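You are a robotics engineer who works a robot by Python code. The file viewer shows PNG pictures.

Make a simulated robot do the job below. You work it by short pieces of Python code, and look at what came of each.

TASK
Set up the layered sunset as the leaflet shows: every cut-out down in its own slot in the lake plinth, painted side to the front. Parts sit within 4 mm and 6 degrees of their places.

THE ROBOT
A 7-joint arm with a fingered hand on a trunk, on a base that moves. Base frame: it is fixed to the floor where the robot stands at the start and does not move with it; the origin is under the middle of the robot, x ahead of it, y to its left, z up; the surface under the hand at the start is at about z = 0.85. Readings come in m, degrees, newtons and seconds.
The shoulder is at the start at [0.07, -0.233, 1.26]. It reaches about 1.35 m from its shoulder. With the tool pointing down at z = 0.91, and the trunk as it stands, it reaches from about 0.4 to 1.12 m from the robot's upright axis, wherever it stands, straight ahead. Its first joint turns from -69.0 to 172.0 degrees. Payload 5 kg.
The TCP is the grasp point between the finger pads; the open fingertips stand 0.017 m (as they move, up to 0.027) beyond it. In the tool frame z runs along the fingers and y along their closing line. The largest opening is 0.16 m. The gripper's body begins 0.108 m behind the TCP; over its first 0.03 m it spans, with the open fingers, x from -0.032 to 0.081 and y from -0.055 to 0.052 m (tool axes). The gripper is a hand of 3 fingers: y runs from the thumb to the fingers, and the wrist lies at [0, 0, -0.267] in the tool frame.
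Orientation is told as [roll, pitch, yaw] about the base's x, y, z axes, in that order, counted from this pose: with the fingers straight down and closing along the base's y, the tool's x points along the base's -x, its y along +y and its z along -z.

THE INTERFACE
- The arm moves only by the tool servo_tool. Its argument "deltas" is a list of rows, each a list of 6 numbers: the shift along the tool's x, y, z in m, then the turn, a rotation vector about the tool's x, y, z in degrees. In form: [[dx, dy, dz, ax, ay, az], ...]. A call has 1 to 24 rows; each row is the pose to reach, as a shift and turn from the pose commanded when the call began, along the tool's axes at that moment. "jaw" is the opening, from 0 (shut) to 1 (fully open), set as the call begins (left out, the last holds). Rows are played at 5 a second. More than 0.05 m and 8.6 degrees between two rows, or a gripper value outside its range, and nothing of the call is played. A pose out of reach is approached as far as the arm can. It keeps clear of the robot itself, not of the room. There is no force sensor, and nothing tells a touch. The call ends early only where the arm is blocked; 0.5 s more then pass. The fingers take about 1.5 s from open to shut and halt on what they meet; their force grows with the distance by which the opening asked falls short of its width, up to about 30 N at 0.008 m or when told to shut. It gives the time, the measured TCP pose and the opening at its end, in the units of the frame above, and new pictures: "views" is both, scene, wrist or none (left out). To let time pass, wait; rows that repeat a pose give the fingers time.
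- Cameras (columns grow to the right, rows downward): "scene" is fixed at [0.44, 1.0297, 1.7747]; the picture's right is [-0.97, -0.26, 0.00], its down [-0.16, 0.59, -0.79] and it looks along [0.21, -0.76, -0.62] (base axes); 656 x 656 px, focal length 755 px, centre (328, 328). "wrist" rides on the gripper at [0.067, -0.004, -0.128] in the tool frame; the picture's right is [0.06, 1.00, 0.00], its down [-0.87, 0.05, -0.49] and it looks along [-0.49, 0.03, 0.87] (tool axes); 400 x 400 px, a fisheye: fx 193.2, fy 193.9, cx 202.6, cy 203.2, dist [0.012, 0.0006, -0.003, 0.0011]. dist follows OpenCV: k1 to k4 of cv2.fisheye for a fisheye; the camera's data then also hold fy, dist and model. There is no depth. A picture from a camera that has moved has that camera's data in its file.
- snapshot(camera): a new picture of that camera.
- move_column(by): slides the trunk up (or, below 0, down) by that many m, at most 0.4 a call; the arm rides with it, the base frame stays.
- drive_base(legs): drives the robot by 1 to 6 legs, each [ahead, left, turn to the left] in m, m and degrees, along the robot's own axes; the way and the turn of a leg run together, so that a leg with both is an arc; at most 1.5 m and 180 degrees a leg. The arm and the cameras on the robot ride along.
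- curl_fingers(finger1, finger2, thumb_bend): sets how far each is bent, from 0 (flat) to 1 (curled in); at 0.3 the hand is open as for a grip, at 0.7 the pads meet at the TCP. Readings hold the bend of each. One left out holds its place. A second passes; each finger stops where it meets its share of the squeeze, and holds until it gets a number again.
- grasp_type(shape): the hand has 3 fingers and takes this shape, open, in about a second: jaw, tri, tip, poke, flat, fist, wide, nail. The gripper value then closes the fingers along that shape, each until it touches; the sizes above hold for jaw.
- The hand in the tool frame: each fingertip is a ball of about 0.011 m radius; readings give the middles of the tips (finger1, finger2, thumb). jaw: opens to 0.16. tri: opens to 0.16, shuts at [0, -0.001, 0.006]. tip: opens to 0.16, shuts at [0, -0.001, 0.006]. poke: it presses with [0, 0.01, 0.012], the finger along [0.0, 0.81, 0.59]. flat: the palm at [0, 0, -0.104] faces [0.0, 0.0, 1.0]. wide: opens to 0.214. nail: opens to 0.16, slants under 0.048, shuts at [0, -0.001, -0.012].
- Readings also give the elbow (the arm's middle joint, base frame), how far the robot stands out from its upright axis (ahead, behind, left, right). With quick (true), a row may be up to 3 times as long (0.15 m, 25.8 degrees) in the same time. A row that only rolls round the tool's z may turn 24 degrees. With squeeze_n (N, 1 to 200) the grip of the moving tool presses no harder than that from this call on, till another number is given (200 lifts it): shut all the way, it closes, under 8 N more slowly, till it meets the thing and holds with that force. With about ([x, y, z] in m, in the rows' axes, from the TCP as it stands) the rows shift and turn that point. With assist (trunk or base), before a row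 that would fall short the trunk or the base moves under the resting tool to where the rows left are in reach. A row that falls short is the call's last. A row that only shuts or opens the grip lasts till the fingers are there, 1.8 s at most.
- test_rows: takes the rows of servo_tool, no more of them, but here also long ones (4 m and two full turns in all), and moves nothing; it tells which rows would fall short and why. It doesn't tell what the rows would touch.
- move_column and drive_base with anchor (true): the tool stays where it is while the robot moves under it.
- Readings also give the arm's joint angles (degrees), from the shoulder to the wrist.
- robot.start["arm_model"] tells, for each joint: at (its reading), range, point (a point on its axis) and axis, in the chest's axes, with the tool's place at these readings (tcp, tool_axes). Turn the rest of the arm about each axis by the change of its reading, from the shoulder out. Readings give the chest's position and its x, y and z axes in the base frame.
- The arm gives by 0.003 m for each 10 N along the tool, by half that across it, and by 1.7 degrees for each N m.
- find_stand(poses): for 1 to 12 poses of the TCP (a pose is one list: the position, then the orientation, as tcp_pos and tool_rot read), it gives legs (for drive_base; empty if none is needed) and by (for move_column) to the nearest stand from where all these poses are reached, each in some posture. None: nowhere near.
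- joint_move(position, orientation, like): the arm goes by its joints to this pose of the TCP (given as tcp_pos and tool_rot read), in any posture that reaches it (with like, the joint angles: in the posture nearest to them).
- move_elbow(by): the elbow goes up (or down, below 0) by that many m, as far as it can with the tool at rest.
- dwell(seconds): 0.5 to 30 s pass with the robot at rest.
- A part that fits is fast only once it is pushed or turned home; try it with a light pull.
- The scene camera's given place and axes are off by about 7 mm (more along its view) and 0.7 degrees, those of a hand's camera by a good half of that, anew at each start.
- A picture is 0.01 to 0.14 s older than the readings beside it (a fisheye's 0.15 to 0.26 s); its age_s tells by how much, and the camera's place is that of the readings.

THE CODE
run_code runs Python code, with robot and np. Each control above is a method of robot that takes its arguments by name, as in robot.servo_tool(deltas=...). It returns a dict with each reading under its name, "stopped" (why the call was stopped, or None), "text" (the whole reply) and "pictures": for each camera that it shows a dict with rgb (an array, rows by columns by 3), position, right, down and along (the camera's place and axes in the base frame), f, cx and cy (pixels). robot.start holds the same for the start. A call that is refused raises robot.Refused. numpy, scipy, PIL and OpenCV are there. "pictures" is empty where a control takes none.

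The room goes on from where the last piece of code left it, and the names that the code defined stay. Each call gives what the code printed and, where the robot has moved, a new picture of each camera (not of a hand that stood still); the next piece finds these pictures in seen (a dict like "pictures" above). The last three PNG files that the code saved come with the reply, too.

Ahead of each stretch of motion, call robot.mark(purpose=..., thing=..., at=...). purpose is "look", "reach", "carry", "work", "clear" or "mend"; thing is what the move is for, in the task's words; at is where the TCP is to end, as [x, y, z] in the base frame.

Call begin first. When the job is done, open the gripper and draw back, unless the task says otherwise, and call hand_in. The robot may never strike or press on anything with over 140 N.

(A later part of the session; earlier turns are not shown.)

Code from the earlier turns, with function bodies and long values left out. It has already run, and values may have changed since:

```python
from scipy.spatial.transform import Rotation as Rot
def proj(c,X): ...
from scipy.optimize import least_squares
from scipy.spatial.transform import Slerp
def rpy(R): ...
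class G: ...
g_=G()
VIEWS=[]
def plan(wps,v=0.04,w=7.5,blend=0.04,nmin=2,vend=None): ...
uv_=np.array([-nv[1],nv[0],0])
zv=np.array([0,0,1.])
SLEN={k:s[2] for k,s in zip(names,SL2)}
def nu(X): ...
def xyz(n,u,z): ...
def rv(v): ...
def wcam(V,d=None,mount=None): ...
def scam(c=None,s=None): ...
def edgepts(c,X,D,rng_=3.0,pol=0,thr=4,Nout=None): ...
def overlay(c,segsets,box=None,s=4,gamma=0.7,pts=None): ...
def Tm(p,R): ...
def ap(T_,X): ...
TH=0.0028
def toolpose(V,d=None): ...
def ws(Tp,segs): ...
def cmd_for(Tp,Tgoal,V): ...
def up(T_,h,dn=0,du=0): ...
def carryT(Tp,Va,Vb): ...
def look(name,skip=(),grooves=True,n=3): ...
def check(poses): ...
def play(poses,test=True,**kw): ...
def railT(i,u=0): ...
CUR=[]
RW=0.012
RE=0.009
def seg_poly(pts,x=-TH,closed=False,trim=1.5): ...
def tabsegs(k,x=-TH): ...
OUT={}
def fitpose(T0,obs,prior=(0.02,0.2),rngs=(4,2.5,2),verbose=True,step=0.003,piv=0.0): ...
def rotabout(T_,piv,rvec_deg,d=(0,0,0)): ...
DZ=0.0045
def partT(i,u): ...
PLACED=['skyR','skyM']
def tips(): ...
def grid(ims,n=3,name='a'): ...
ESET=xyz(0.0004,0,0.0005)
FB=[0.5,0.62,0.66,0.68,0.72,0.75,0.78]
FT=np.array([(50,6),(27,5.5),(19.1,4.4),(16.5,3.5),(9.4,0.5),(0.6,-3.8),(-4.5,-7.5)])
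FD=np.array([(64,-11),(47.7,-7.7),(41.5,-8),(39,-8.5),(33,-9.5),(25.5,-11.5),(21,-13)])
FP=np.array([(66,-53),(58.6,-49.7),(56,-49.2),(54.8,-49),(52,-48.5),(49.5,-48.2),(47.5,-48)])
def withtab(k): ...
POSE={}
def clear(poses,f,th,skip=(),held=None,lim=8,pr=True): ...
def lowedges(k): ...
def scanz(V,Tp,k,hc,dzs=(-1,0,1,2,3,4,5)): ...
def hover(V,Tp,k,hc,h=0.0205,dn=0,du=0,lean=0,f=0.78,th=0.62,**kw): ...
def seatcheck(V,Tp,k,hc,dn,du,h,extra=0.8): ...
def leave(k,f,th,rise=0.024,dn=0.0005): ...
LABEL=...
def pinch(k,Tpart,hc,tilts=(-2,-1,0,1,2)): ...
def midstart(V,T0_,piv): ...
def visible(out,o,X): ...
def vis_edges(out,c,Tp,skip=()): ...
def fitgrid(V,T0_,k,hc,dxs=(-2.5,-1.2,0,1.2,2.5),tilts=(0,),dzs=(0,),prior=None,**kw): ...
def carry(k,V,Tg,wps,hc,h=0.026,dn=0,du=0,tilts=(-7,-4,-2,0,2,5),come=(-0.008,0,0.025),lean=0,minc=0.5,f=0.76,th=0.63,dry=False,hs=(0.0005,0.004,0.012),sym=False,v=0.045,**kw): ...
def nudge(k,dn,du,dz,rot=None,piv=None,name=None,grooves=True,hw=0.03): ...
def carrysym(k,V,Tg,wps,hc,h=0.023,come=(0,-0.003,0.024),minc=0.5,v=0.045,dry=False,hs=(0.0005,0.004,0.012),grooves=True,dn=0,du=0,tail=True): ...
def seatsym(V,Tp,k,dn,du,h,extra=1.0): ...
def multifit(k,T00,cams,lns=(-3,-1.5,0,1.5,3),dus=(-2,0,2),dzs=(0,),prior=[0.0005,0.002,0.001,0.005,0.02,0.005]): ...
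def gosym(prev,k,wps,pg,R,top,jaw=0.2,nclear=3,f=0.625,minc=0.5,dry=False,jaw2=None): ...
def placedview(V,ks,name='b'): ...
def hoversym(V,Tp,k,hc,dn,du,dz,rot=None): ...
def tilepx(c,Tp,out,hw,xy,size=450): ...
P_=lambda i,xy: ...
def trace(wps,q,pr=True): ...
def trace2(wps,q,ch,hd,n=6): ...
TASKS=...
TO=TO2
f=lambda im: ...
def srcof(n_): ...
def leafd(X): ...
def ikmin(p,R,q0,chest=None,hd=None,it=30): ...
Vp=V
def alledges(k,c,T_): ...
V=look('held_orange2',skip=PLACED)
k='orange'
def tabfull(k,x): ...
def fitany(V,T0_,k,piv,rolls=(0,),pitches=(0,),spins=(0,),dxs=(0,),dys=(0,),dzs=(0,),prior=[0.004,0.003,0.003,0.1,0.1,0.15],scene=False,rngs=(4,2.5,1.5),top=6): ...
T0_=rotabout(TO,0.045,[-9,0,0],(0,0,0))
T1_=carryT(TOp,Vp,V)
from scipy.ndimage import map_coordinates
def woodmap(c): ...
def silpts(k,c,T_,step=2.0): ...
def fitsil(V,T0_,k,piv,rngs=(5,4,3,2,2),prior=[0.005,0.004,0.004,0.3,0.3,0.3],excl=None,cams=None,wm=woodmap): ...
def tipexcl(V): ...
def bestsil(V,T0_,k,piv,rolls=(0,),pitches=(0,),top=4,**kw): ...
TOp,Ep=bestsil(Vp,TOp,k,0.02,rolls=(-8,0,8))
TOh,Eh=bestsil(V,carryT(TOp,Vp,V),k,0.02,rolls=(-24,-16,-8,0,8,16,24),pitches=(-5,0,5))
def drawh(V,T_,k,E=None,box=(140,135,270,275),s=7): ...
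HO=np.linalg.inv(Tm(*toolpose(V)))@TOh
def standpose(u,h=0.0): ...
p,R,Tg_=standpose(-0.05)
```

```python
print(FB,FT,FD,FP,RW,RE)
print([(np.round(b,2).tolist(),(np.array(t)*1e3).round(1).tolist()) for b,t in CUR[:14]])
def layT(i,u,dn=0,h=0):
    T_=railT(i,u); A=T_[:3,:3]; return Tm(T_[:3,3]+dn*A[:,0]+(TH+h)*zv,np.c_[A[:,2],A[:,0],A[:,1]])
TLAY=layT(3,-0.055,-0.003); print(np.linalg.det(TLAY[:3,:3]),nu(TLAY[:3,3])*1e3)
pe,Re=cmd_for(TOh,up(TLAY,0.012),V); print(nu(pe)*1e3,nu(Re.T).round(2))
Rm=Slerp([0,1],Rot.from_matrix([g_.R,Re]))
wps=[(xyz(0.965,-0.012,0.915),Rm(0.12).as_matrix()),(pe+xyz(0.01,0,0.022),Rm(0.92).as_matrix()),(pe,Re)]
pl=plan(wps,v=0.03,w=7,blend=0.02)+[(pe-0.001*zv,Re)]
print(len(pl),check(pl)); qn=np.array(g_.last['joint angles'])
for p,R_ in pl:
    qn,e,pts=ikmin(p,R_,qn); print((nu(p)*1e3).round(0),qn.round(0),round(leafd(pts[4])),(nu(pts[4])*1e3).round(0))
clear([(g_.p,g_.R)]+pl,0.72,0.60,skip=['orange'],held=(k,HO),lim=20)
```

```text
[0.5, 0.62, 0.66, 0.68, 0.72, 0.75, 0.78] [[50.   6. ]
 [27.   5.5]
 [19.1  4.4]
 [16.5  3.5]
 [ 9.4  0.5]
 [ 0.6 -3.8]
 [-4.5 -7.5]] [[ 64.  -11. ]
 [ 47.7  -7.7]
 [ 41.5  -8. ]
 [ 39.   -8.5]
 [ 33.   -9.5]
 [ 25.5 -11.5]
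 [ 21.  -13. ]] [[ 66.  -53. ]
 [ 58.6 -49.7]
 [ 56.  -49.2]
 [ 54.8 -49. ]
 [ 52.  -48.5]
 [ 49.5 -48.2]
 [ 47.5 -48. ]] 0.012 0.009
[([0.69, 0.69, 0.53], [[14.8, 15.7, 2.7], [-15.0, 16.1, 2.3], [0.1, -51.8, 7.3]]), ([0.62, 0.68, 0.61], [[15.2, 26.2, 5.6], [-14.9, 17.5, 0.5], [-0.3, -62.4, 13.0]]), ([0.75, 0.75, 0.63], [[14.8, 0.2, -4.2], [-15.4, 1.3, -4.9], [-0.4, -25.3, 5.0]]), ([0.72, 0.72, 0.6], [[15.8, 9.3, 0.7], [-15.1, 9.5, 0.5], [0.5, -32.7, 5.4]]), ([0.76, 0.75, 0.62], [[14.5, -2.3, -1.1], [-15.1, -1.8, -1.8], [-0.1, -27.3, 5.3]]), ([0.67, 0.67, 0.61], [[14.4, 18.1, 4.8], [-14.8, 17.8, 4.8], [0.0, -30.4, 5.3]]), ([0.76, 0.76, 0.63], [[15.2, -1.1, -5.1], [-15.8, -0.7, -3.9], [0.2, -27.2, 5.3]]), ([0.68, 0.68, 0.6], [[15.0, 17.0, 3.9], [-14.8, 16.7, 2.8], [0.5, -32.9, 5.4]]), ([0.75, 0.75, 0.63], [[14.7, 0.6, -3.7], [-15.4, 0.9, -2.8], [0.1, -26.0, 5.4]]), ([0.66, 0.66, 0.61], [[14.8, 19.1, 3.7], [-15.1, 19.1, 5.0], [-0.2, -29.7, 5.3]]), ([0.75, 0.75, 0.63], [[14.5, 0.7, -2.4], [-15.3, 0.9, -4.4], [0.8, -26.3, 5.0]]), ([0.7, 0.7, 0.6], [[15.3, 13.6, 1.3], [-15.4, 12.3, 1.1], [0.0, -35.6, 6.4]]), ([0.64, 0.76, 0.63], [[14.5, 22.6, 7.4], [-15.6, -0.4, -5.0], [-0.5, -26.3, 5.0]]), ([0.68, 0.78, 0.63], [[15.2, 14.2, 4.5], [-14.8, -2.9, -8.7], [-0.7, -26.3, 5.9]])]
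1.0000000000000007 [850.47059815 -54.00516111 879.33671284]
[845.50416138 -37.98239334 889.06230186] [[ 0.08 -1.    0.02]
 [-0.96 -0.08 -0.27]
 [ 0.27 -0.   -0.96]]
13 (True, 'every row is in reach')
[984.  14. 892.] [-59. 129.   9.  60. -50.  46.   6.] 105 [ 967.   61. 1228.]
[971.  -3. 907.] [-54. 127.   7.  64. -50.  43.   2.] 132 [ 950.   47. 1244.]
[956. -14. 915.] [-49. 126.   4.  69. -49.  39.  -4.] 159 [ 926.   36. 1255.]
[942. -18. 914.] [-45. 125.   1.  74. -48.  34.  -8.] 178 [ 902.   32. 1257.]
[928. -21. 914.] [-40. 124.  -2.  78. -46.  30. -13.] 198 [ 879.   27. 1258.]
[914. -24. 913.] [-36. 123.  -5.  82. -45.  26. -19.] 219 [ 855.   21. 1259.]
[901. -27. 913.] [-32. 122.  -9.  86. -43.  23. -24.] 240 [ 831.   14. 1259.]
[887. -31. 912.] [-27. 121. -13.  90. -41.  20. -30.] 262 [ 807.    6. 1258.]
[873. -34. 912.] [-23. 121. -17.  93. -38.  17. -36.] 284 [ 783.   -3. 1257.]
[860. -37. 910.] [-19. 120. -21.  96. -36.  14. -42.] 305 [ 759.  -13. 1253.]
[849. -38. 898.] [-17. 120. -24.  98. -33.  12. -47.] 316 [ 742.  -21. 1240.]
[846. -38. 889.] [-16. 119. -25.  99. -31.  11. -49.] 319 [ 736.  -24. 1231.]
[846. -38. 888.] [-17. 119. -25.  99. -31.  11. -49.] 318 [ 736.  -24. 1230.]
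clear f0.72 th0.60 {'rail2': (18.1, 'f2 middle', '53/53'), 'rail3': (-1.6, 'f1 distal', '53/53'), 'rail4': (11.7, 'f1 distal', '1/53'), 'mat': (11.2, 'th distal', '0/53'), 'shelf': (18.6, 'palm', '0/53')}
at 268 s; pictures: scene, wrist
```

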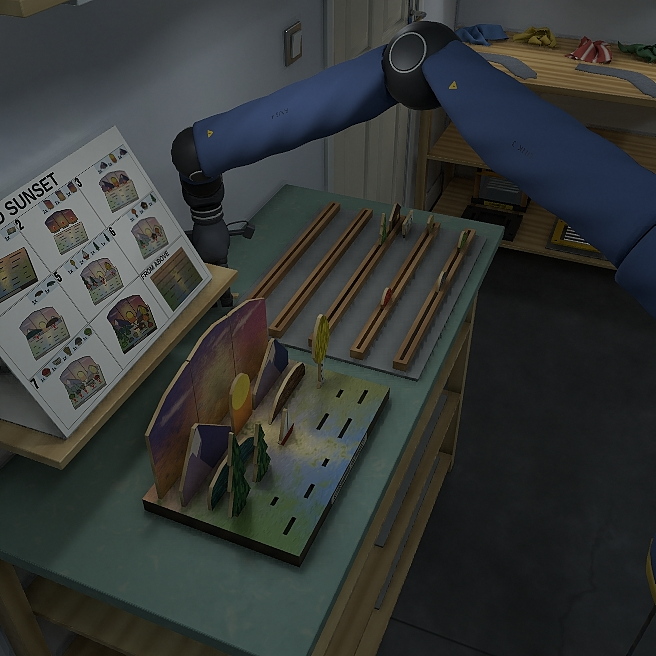

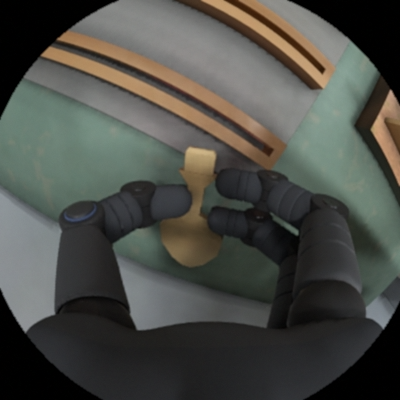

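```python
robot.mark(purpose='carry',thing=LABEL['orange'],at=(pe-0.012*zv).tolist())
Vp=V; play(pl); tips()
V=look('over_lay',skip=PLACED)
T1_,E1=bestsil(V,carryT(TOh,Vp,V),k,0.02,rolls=(-12,-6,0,6),pitches=(0,))
D=np.linalg.inv(TLAY)@T1_; print((D[:3,3]*1e3).round(1),Rot.from_matrix(D[:3,:3]).as_rotvec(degrees=True).round(1))
sc=scam(V['scene']); q=proj(sc,ap(T1_,[0,0,0.04])).astype(int)
grid([drawh(V,T1_,k,E1,box=(135,135,275,275)),overlay(sc,[ws(T1_,seg_poly(OUT[k],TH,closed=True,trim=0)+tabsegs(k,TH))],(q[0]-35,q[1]-35,q[0]+35,q[1]+35),14,0.6)],2)
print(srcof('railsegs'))
```

```text
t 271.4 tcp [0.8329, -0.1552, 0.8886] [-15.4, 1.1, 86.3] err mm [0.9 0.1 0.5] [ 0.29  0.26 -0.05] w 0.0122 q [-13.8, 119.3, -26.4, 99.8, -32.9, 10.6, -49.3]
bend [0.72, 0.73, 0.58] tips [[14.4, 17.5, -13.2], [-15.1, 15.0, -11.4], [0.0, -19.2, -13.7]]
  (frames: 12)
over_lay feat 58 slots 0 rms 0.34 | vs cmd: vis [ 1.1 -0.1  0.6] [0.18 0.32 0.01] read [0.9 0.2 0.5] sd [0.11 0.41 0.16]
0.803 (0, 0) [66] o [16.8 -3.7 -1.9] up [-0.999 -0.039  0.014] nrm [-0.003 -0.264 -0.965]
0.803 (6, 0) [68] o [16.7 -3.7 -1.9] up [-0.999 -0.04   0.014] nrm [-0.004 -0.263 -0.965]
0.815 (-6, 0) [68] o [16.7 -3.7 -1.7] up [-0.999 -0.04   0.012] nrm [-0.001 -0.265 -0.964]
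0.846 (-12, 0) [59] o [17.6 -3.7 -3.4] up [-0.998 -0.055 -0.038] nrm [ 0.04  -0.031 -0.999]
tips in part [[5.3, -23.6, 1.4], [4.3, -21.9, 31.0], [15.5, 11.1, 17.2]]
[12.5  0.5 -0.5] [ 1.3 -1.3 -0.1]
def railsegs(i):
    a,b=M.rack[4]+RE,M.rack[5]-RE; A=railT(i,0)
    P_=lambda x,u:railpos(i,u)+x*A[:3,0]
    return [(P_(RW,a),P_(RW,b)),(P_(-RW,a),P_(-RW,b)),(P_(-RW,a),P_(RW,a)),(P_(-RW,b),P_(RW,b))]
at 271 s; pictures: scene, wrist, a.png
```

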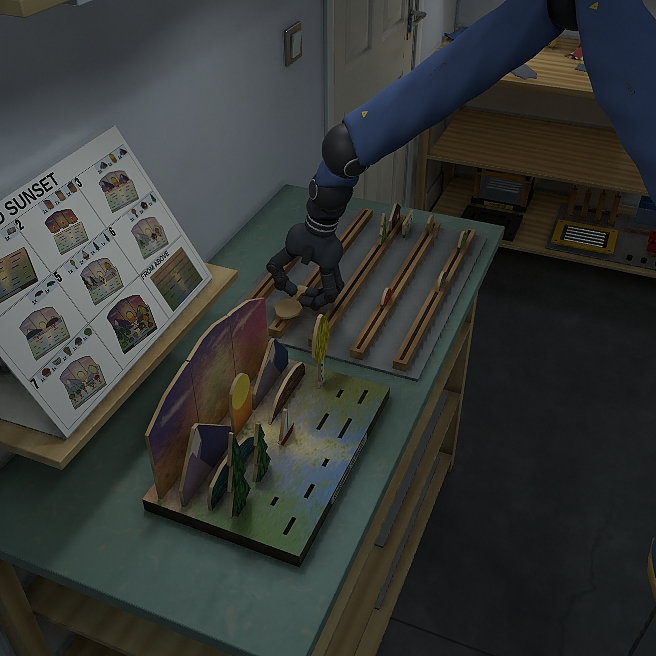

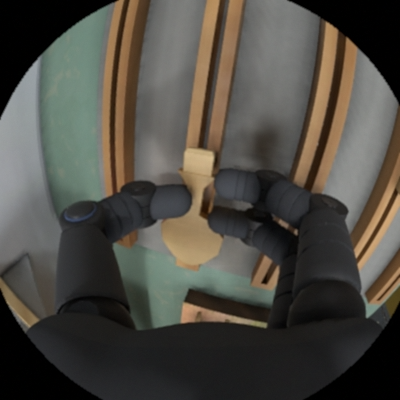

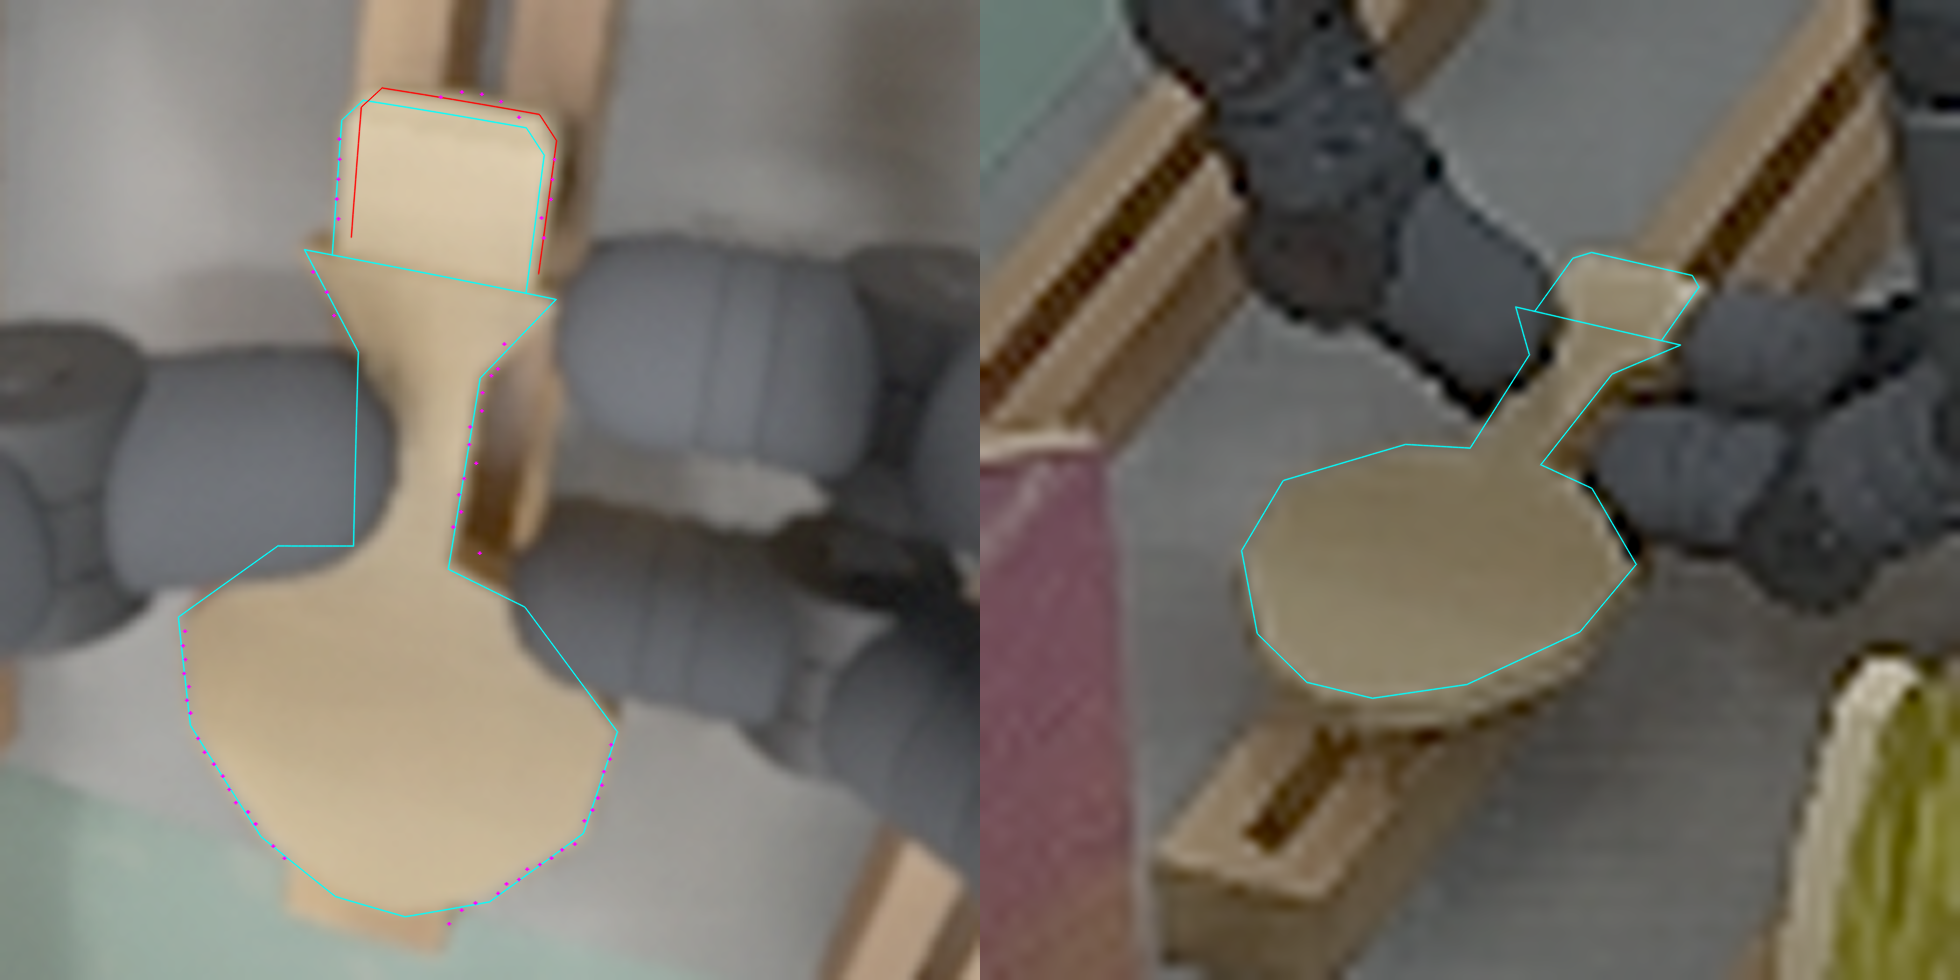

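```python
p0=g_.p.copy(); R=g_.R; Vp=V
play([(p0+xyz(-0.0008,0,-h*1e-3),R) for h in (3,8,11,12.2)],quiet=True)
robot.mark(purpose='clear',thing=LABEL['orange'],at=(g_.p+0.03*zv).tolist())
play([(g_.p,R)],jaw=0.22); tips()
V=look('laid',skip=PLACED)
T2_,E2=bestsil(V,TLAY,k,0.02,rolls=(0,),prior=[0.0003,0.004,0.004,0.1,0.01,0.01])
D=np.linalg.inv(TLAY)@T2_; print((D[:3,3]*1e3).round(1),Rot.from_matrix(D[:3,:3]).as_rotvec(degrees=True).round(1))
def both(V,T_,k,E=None,box=(135,135,275,275),hm=0.04):
    sc=scam(V['scene']); q=proj(sc,ap(T_,[0,0,hm])).astype(int); xx=TH if ap(np.linalg.inv(T_),sc['position'])[0]>0 else -TH
    grid([drawh(V,T_,k,E,box=box,s=980/(box[2]-box[0])),overlay(sc,[ws(T_,seg_poly(OUT[k],xx,closed=True,trim=0)+tabsegs(k,xx))],(q[0]-35,q[1]-35,q[0]+35,q[1]+35),14,0.6)],2)
both(V,T2_,k,E2)
```

```text
t 274.1 tcp [0.8325, -0.155, 0.8775] [-15.4, 1.6, 86.2] err mm [1.3 0.2 1.6] [-0.21  0.29 -0.15] w 0.0344 q [-14.9, 118.6, -25.7, 99.7, -32.9, 9.5, -49.3]
bend [0.66, 0.67, 0.51] tips [[14.5, 28.6, -11.8], [-15.2, 25.9, -11.6], [-0.6, -30.2, -13.3]]
  (frames: 9)
laid feat 56 slots 0 rms 0.35 | vs cmd: vis [2.4 0.2 1. ] [-0.19  0.24 -0.11] read [1.3 0.4 1.6] sd [0.11 0.42 0.15]
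0.873 (0, 0) [75] o [16.5 -1.3 -2.1] up [-0.998 -0.061 -0.01 ] nrm [ 0.027 -0.284 -0.959]
tips in part [[0.7, -31.4, 0.3], [0.5, -30.5, 30.1], [18.4, 23.6, 19.0]]
[ 0.4 -1.5 -0.2] [ 0.3 -0.1  1.1]
at 274 s; pictures: scene, wrist, a.png
```

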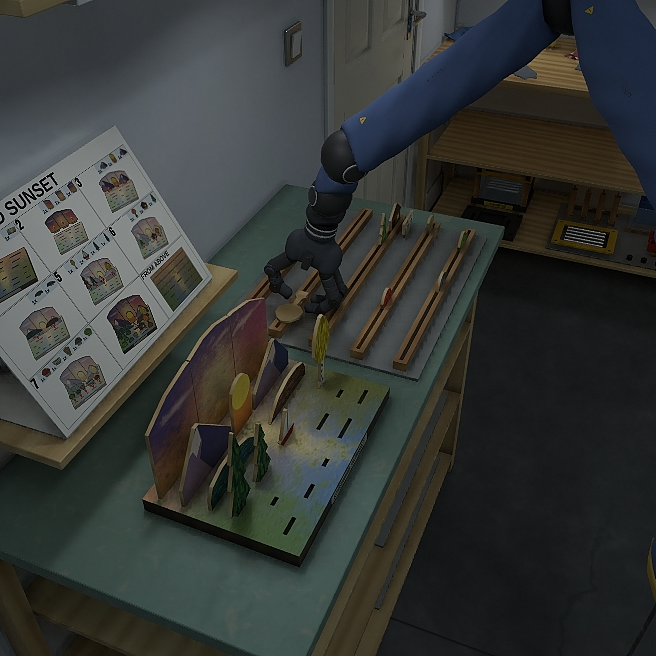

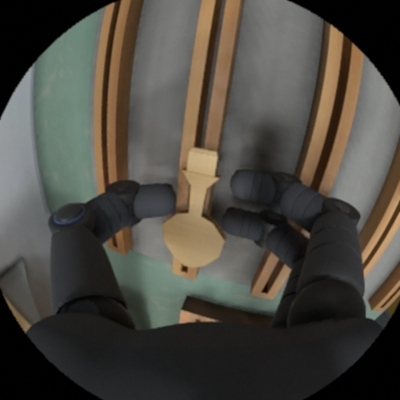

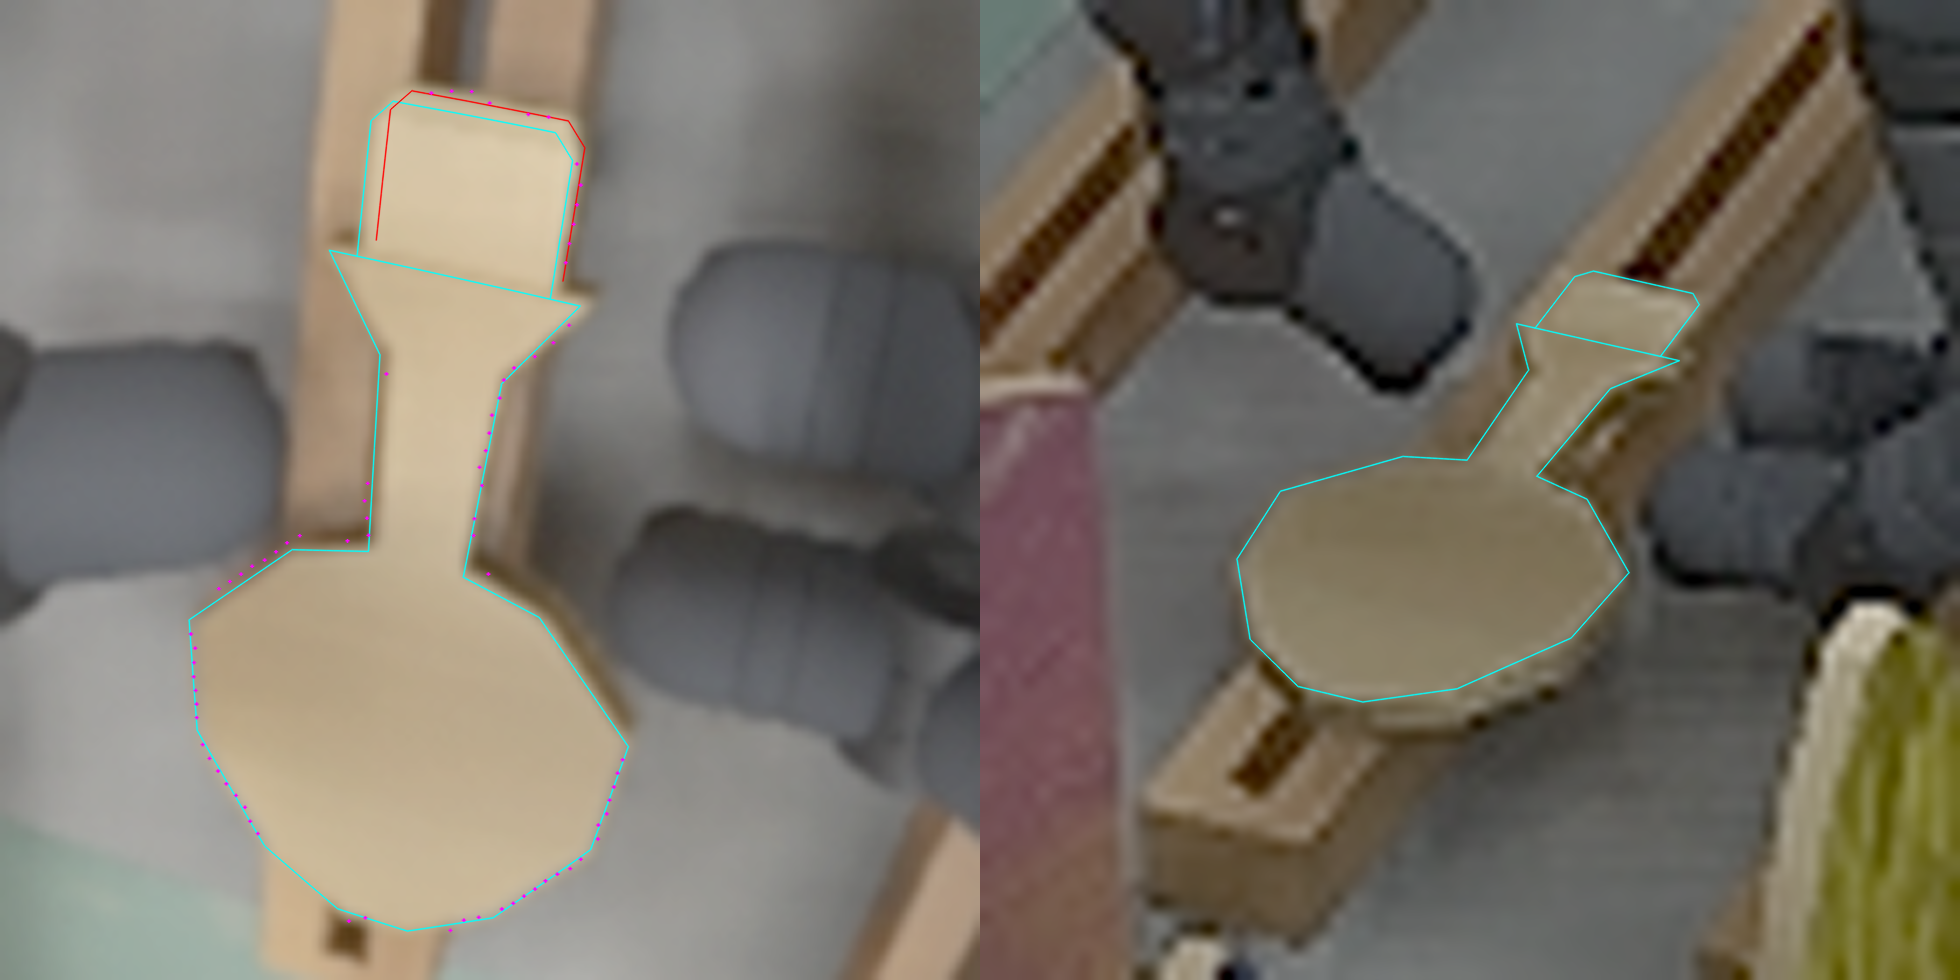

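```python
TL3=T2_; POSE['orange']=TL3
A=TL3[:3,:3]; hax=A[:,2].copy(); hax[2]=0; hax/=np.linalg.norm(hax)
Rc=np.c_[-hax,np.cross(-zv,-hax),-zv]; print(np.linalg.det(Rc),nu(Rc.T).round(3))
pc=ap(TL3,[0,0,0.0585]); pc[2]=0.8795
pg=pc-Rc@np.array([0,-0.001,0.0058])-ESET
p0=g_.p.copy(); R=g_.R; Rm=Slerp([0,1],Rot.from_matrix([R,Rc]))
ptop=pg+0.030*zv
pl=[(p0+xyz(-0.0005,0,0.006),R),(p0+xyz(0,0.002,0.020),Rm(0.2).as_matrix()),(0.5*(p0+pg)+0.032*zv,Rm(0.6).as_matrix()),(ptop-0.006*uv_+0.001*zv,Rm(0.92).as_matrix()),(ptop,Rc)]
print(check(pl)); clear([(ptop,Rc),(ptop,Rc)],0.5,0.5,lim=15)
robot.mark(purpose='reach',thing=LABEL['orange'],at=pg.tolist())
play(pl,quiet=True)
r=robot.grasp_type(shape='jaw'); g_.last=r; tips()
play([(ptop,Rc),(ptop-0.002*zv,Rc),(ptop-0.005*zv,Rc),(pg+0.015*zv,Rc),(pg+0.006*zv,Rc),(pg+0.0015*zv,Rc),(pg,Rc)],jaw=0.45,squeeze_n=12); tips()
V=look('at_crown',skip=PLACED)
T2_,E2=bestsil(V,TL3,k,0.02,rolls=(0,),prior=[0.0003,0.004,0.004,0.1,0.01,0.01])
both(V,T2_,k,E2,box=(110,90,300,280))
```

```text
1.0000000000000002 [[ 0.017 -1.    -0.   ]
 [-1.    -0.017  0.   ]
 [ 0.     0.    -1.   ]]
(True, 'every row is in reach')
clear f0.50 th0.50 {}
bend [0.3, 0.3, 0.31] tips [[15.0, 90.3, 6.9], [-14.4, 90.3, 6.9], [0.3, -89.9, 4.7]]
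t 279.8 tcp [0.8387, -0.1131, 0.8851] [0.1, -0.1, 83.1] err mm [-0.2  0.5  0.3] [0.11 0.09 0.1 ] w 0.0718 q [-31.0, 124.1, -11.9, 91.6, -41.7, 27.3, -44.1]
bend [0.52, 0.52, 0.52] tips [[15.2, 46.2, 5.5], [-15.3, 45.5, 5.8], [-0.3, -47.9, 4.5]]
  (frames: 12)
at_crown feat 50 slots 0 rms 0.53 | vs cmd: vis [ 0.7 -0.3  1.1] [-0.    0.25 -0.05] read [-0.2  0.5  0.3] sd [0.18 0.41 0.23]
0.915 (0, 0) [91] o [58.2  0.8  6.4] up [-1.    -0.017 -0.016] nrm [ 0.014  0.074 -0.997]
tips in part [[3.6, -46.0, 42.3], [2.8, -45.9, 72.7], [-2.6, 47.6, 59.4]]
at 280 s; pictures: scene, wrist, a.png
```

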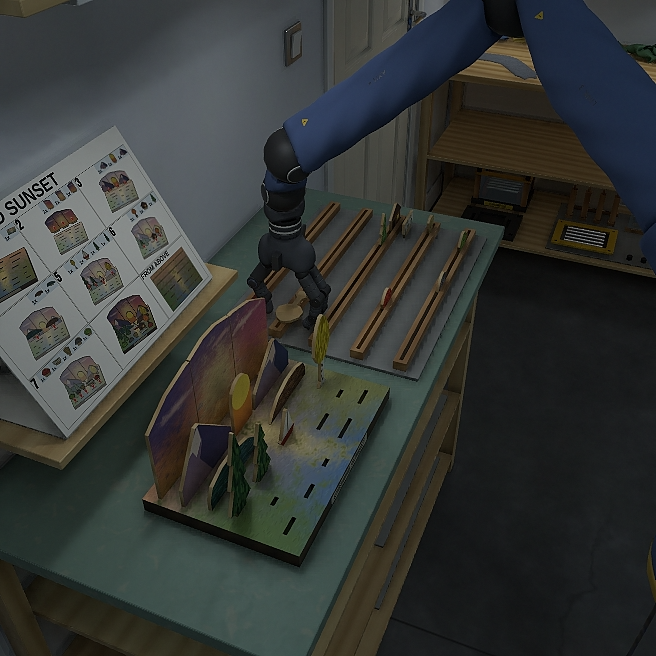

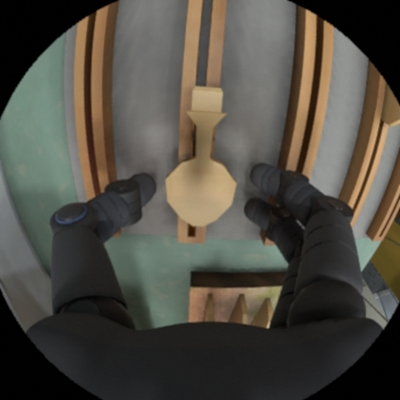

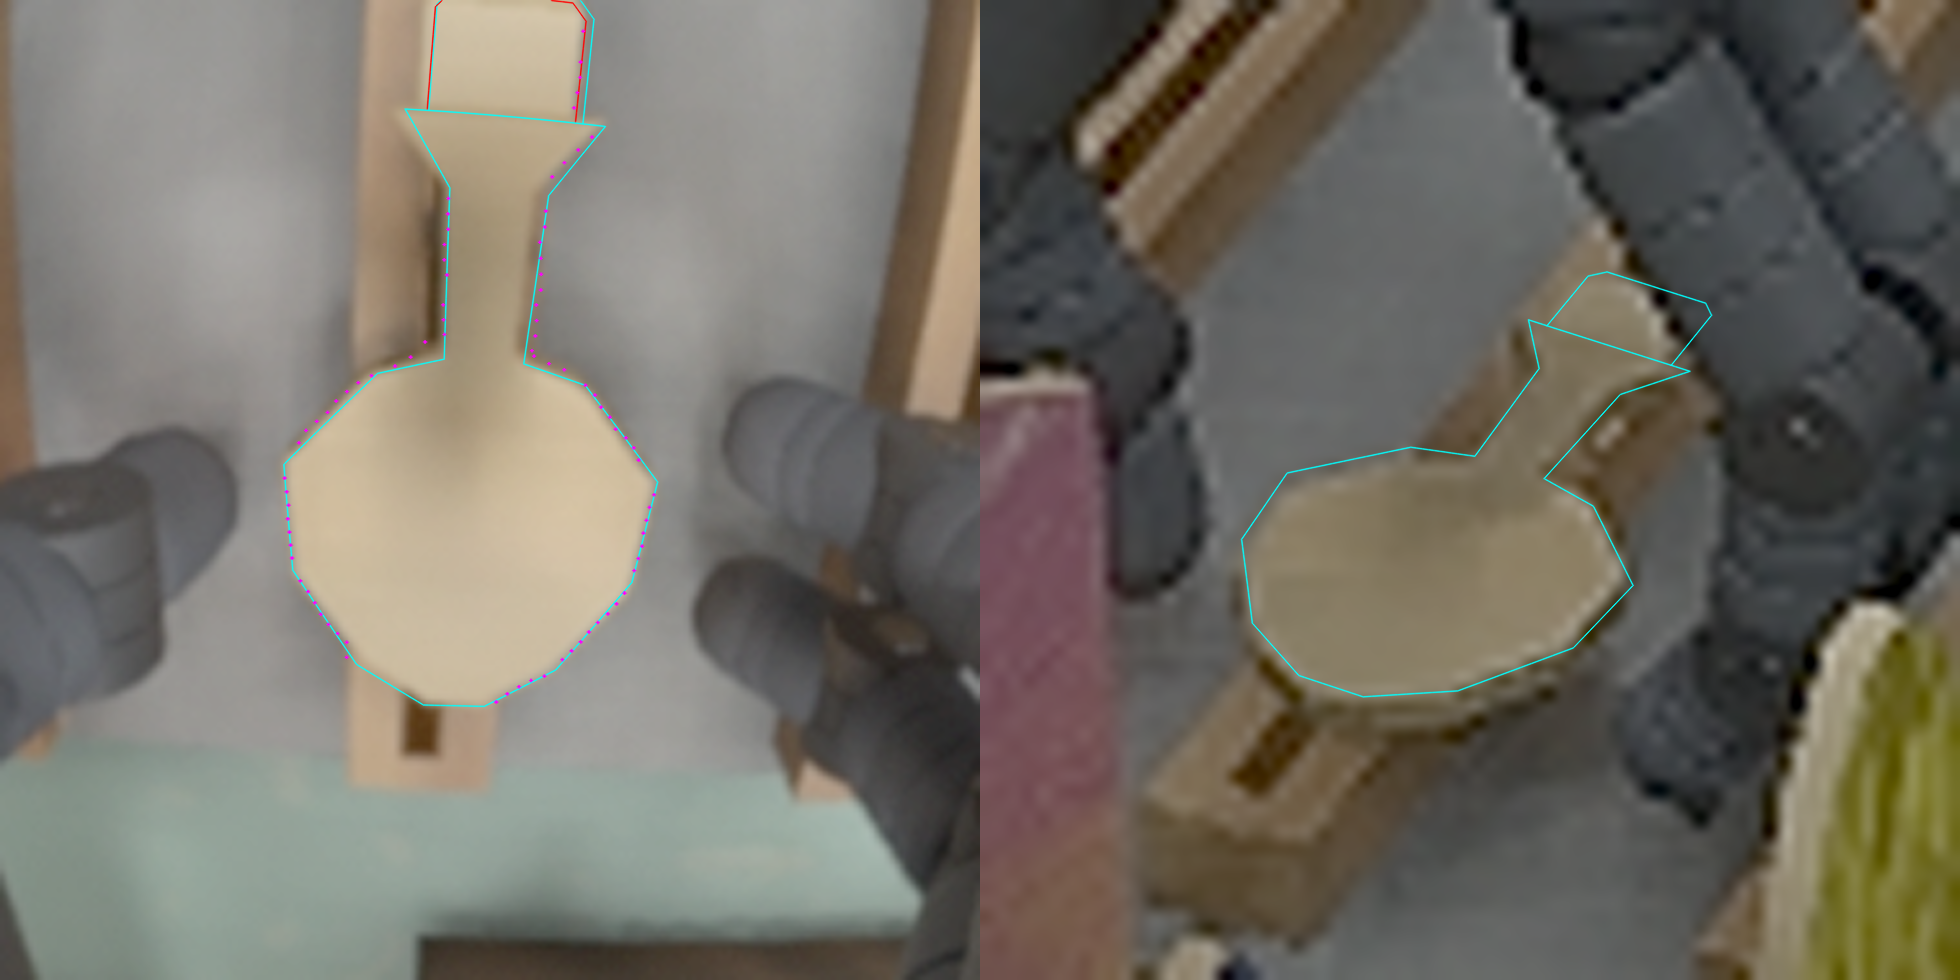

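```python
Vp=V
play([(g_.p,g_.R)],jaw=0,squeeze_n=8); tips()
V=look('held_crown',skip=PLACED)
T3_,E3=bestsil(V,TL3,k,0.05,rolls=(-3,0,3),prior=[0.002,0.004,0.004,0.1,0.03,0.03])
both(V,T3_,k,E3,box=(110,75,300,265))
```

```text
t 281.3 tcp [0.8388, -0.113, 0.8854] [0.0, -0.2, 83.1] err mm [-0.1  0.6  0.6] [ 0.2  -0.02  0.1 ] w 0.0477 q [-30.9, 124.1, -11.9, 91.6, -41.7, 27.3, -44.1]
bend [0.58, 0.59, 0.58] tips [[15.1, 34.2, 5.4], [-15.2, 33.7, 5.2], [0.7, -35.0, 3.9]]
held_crown feat 53 slots 0 rms 0.81 | vs cmd: vis [ 1.2  0.3 -0.1] [0.07 0.09 0.  ] read [-0.2  0.6  0.6] sd [0.15 0.38 0.22]
0.735 (-3, 0) [68] o [59.6  2.1  3.2] up [-1.    -0.01  -0.004] nrm [ 0.003  0.083 -0.997]
0.775 (0, 0) [69] o [59.6  2.   2.9] up [-1.    -0.009 -0.   ] nrm [-0.     0.078 -0.997]
0.776 (3, 0) [69] o [59.6  2.   2.9] up [-1.    -0.009  0.   ] nrm [-0.001  0.081 -0.997]
tips in part [[0.4, -32.7, 44.2], [0.4, -32.5, 74.5], [-3.9, 36.3, 59.2]]
at 281 s; pictures: scene, wrist, a.png
```

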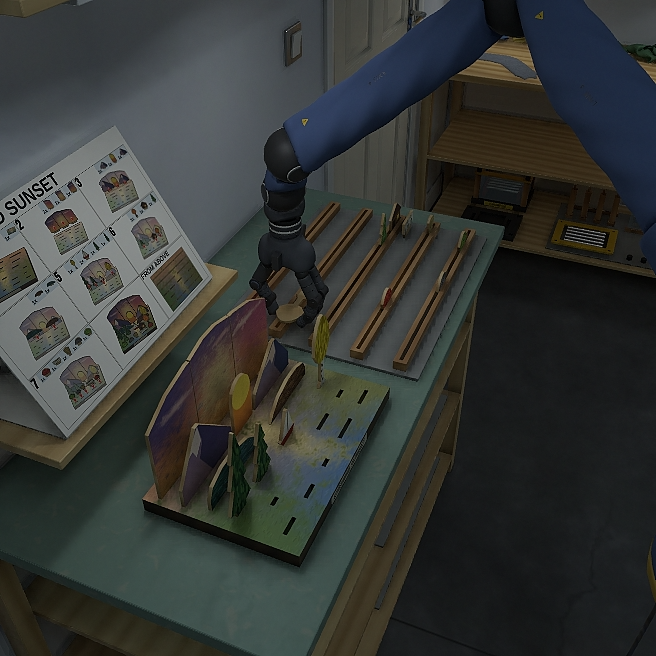

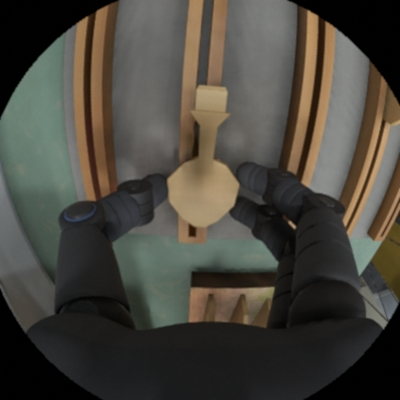

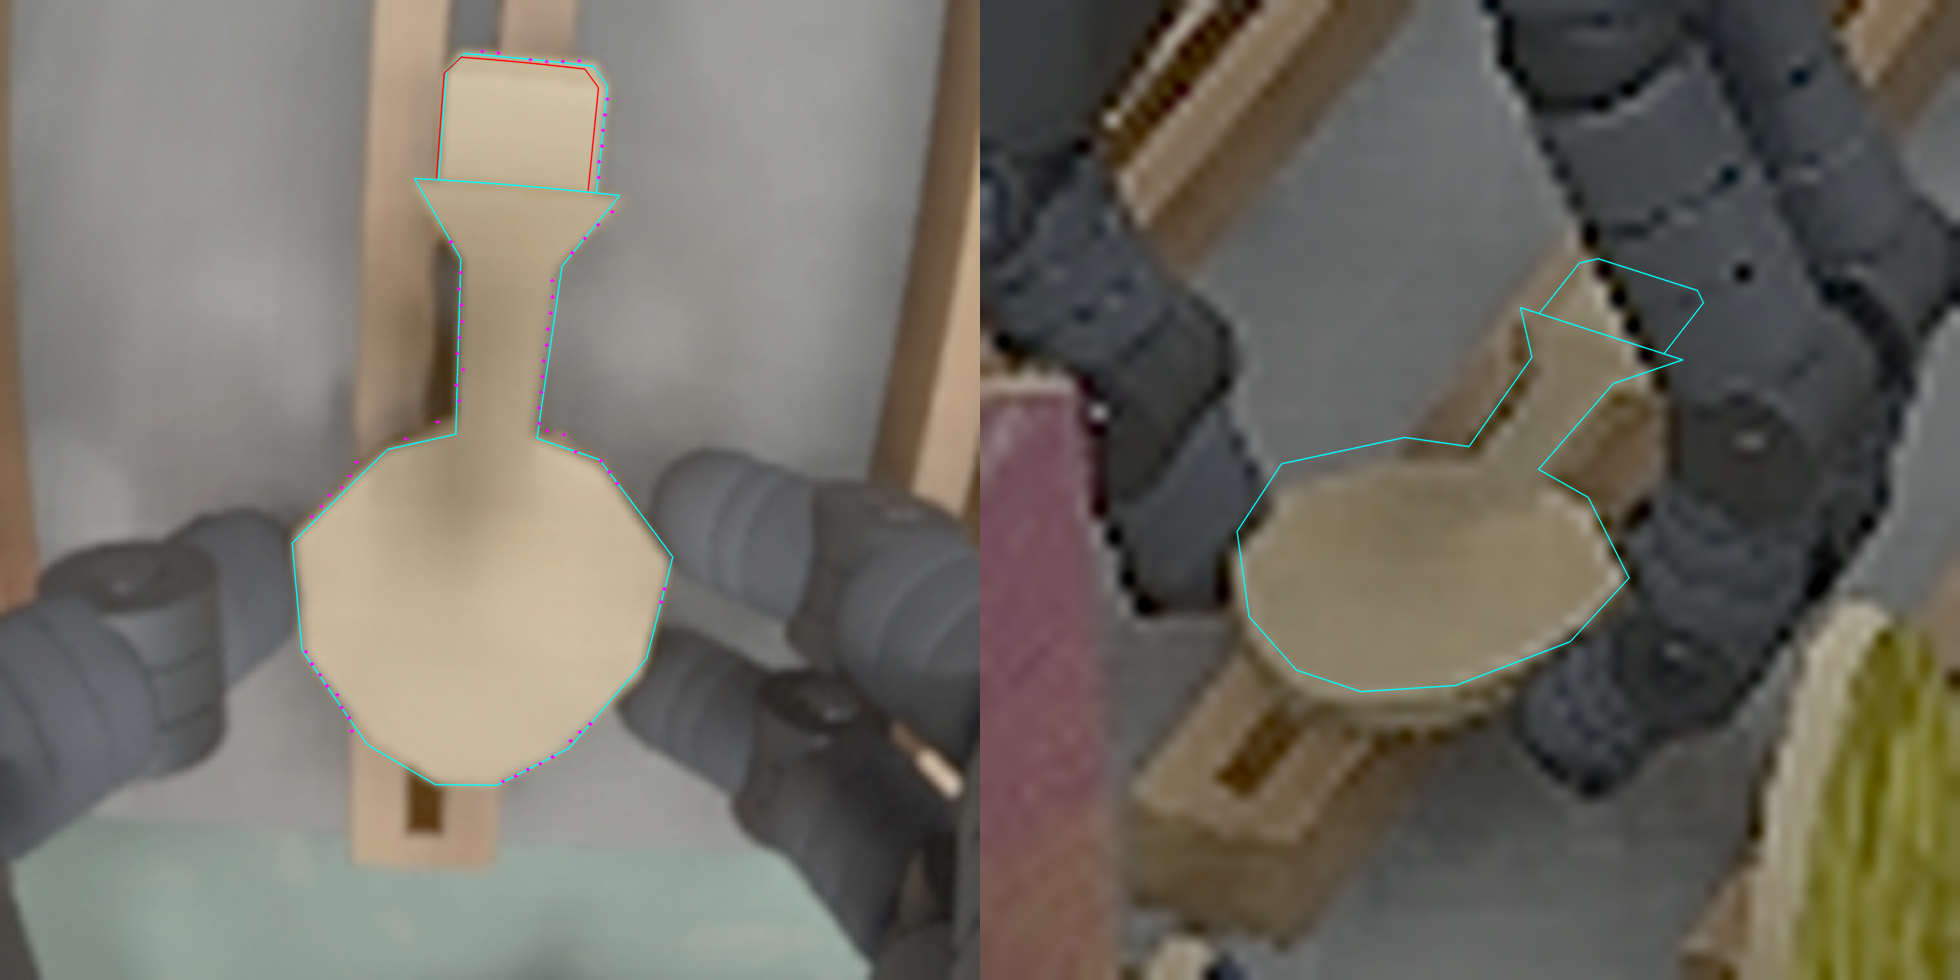

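```python
VN={v['name']:v for v in VIEWS}
def fitshape(k,views,T0s,rngs=(2.5,2,2)):
    P0=np.array(OUT[k],float); nP=P0.size; x=np.zeros(nP+3*len(views))
    def un(x): return P0+x[:nP].reshape(-1,2),[rotabout(T0,0.04,[x[nP+3*i],0,0],(0,x[nP+3*i+1],x[nP+3*i+2])) for i,T0 in enumerate(T0s)]
    h=round(SLEN[k]*1e3/4)*2; tab=np.array([(-h,0),(-h,-14.3),(-h+2,-16.3),(h-2,-16.3),(h,-14.3),(h,0)],float)
    for rg in rngs:
        Pp,Ts=un(x); P=np.vstack([Pp,tab]); Q=np.roll(P,-1,0); E=[]
        for V_,T_ in zip(views,Ts):
            c=wcam(V_); o=ap(np.linalg.inv(T_),c['position'])*1e3; I=[];t=[];xs=[]
            for i,(a,b) in enumerate(zip(P,Q)):
                L=np.linalg.norm(b-a)
                if L<4: continue
                d=(b-a)/L; nrm=np.array([d[1],-d[0]]); v=o-np.r_[0,(a+b)/2]; m=max(1,int((L-2)/1.5))
                for tt in (1+(L-2)*(np.arange(m)+.5)/m)/L: I.append(i);t.append(tt);xs.append(TH*np.sign(o[0])*(-1 if v[1:]@nrm>0 else 1))
            I,t,xs=np.array(I),np.array(t)[:,None],np.array(xs); X=np.c_[xs,(P[I]*(1-t)+Q[I]*t)*1e-3]; D=np.c_[0*xs,Q[I]-P[I]]; D/=np.linalg.norm(D,axis=1)[:,None]
            q,nn,ok=edgepts(c,ap(T_,X),D@T_[:3,:3].T,rg,thr=3); ok&=~tipexcl(V_)(c,q); E.append((c,I[ok],t[ok],xs[ok],q[ok],nn[ok]))
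        def f(x):
            Pp,Ts=un(x); P=np.vstack([Pp,tab]); Q=np.roll(P,-1,0)
            return np.concatenate([x[:nP]/2.5,x[nP:]/5,Pp[[0,-1],1]*3]+[((proj(c,ap(T_,np.c_[xs,(P[I]*(1-t)+Q[I]*t)*1e-3]))-q)*nn).sum(1)/0.35 for T_,(c,I,t,xs,q,nn) in zip(Ts,E)])
        s=least_squares(f,x,loss='cauchy'); x=s.x
    Pp,Ts=un(x); print(Pp.round(1).tolist(),x[nP:].round(2),np.median(abs(s.fun[len(x):]))); return [tuple(p) for p in Pp],Ts
Tfl=layT(3,-0.055,-0.0045)
O2,Tsf=fitshape(k,[VN['laid'],VN['at_crown'],VN['held_crown']],[Tfl]*3)
OUTold=OUT[k]; OUT[k]=O2
grid([drawh(VN['at_crown'],Tsf[1],k,box=(110,75,300,265),s=5),drawh(V,Tsf[2],k,box=(110,75,300,265),s=5)],2)
HO=np.linalg.inv(Tm(*toolpose(V)))@Tsf[2]; print(HO.round(4))
for t in TASKS: print(t[0],(nu(np.array(t[1]))*1e3).round(0) if np.ndim(t[1])==1 else t[1],np.shape(t[2]))
```

```text
[[14.2, 0.1], [5.9, 10.6], [5.2, 35.3], [15.5, 39.6], [26.8, 52.8], [25.4, 70.1], [15.5, 84.4], [4.0, 92.9], [-5.4, 92.3], [-15.4, 84.9], [-26.0, 69.4], [-27.1, 52.5], [-16.5, 39.4], [-5.2, 35.1], [-5.7, 10.7], [-13.1, 1.4]] [-0.06 -0.28 -0.88 -0.04 -0.4  -1.19 -0.77 -1.96 -1.08] 0.32878245425277147
[[-0.0013  0.0188 -0.9998  0.0597]
 [ 0.0016 -0.9998 -0.0188  0.0023]
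 [-1.     -0.0016  0.0013  0.0053]
 [ 0.      0.      0.      1.    ]]
cabin [ 757. -410.  900.] (3, 3)
fence [ 730. -405.  890.] (3, 3)
reeds [ 685. -410.  900.] (3, 3)
gbP [624. 469. 900.] (3, 3)
pSP [650. 437. 910.] (3, 3)
fenceP [610. 254. 900.] (3, 3)
rbP [610. 172. 900.] (3, 3)
at 281 s; pictures: a.png
```

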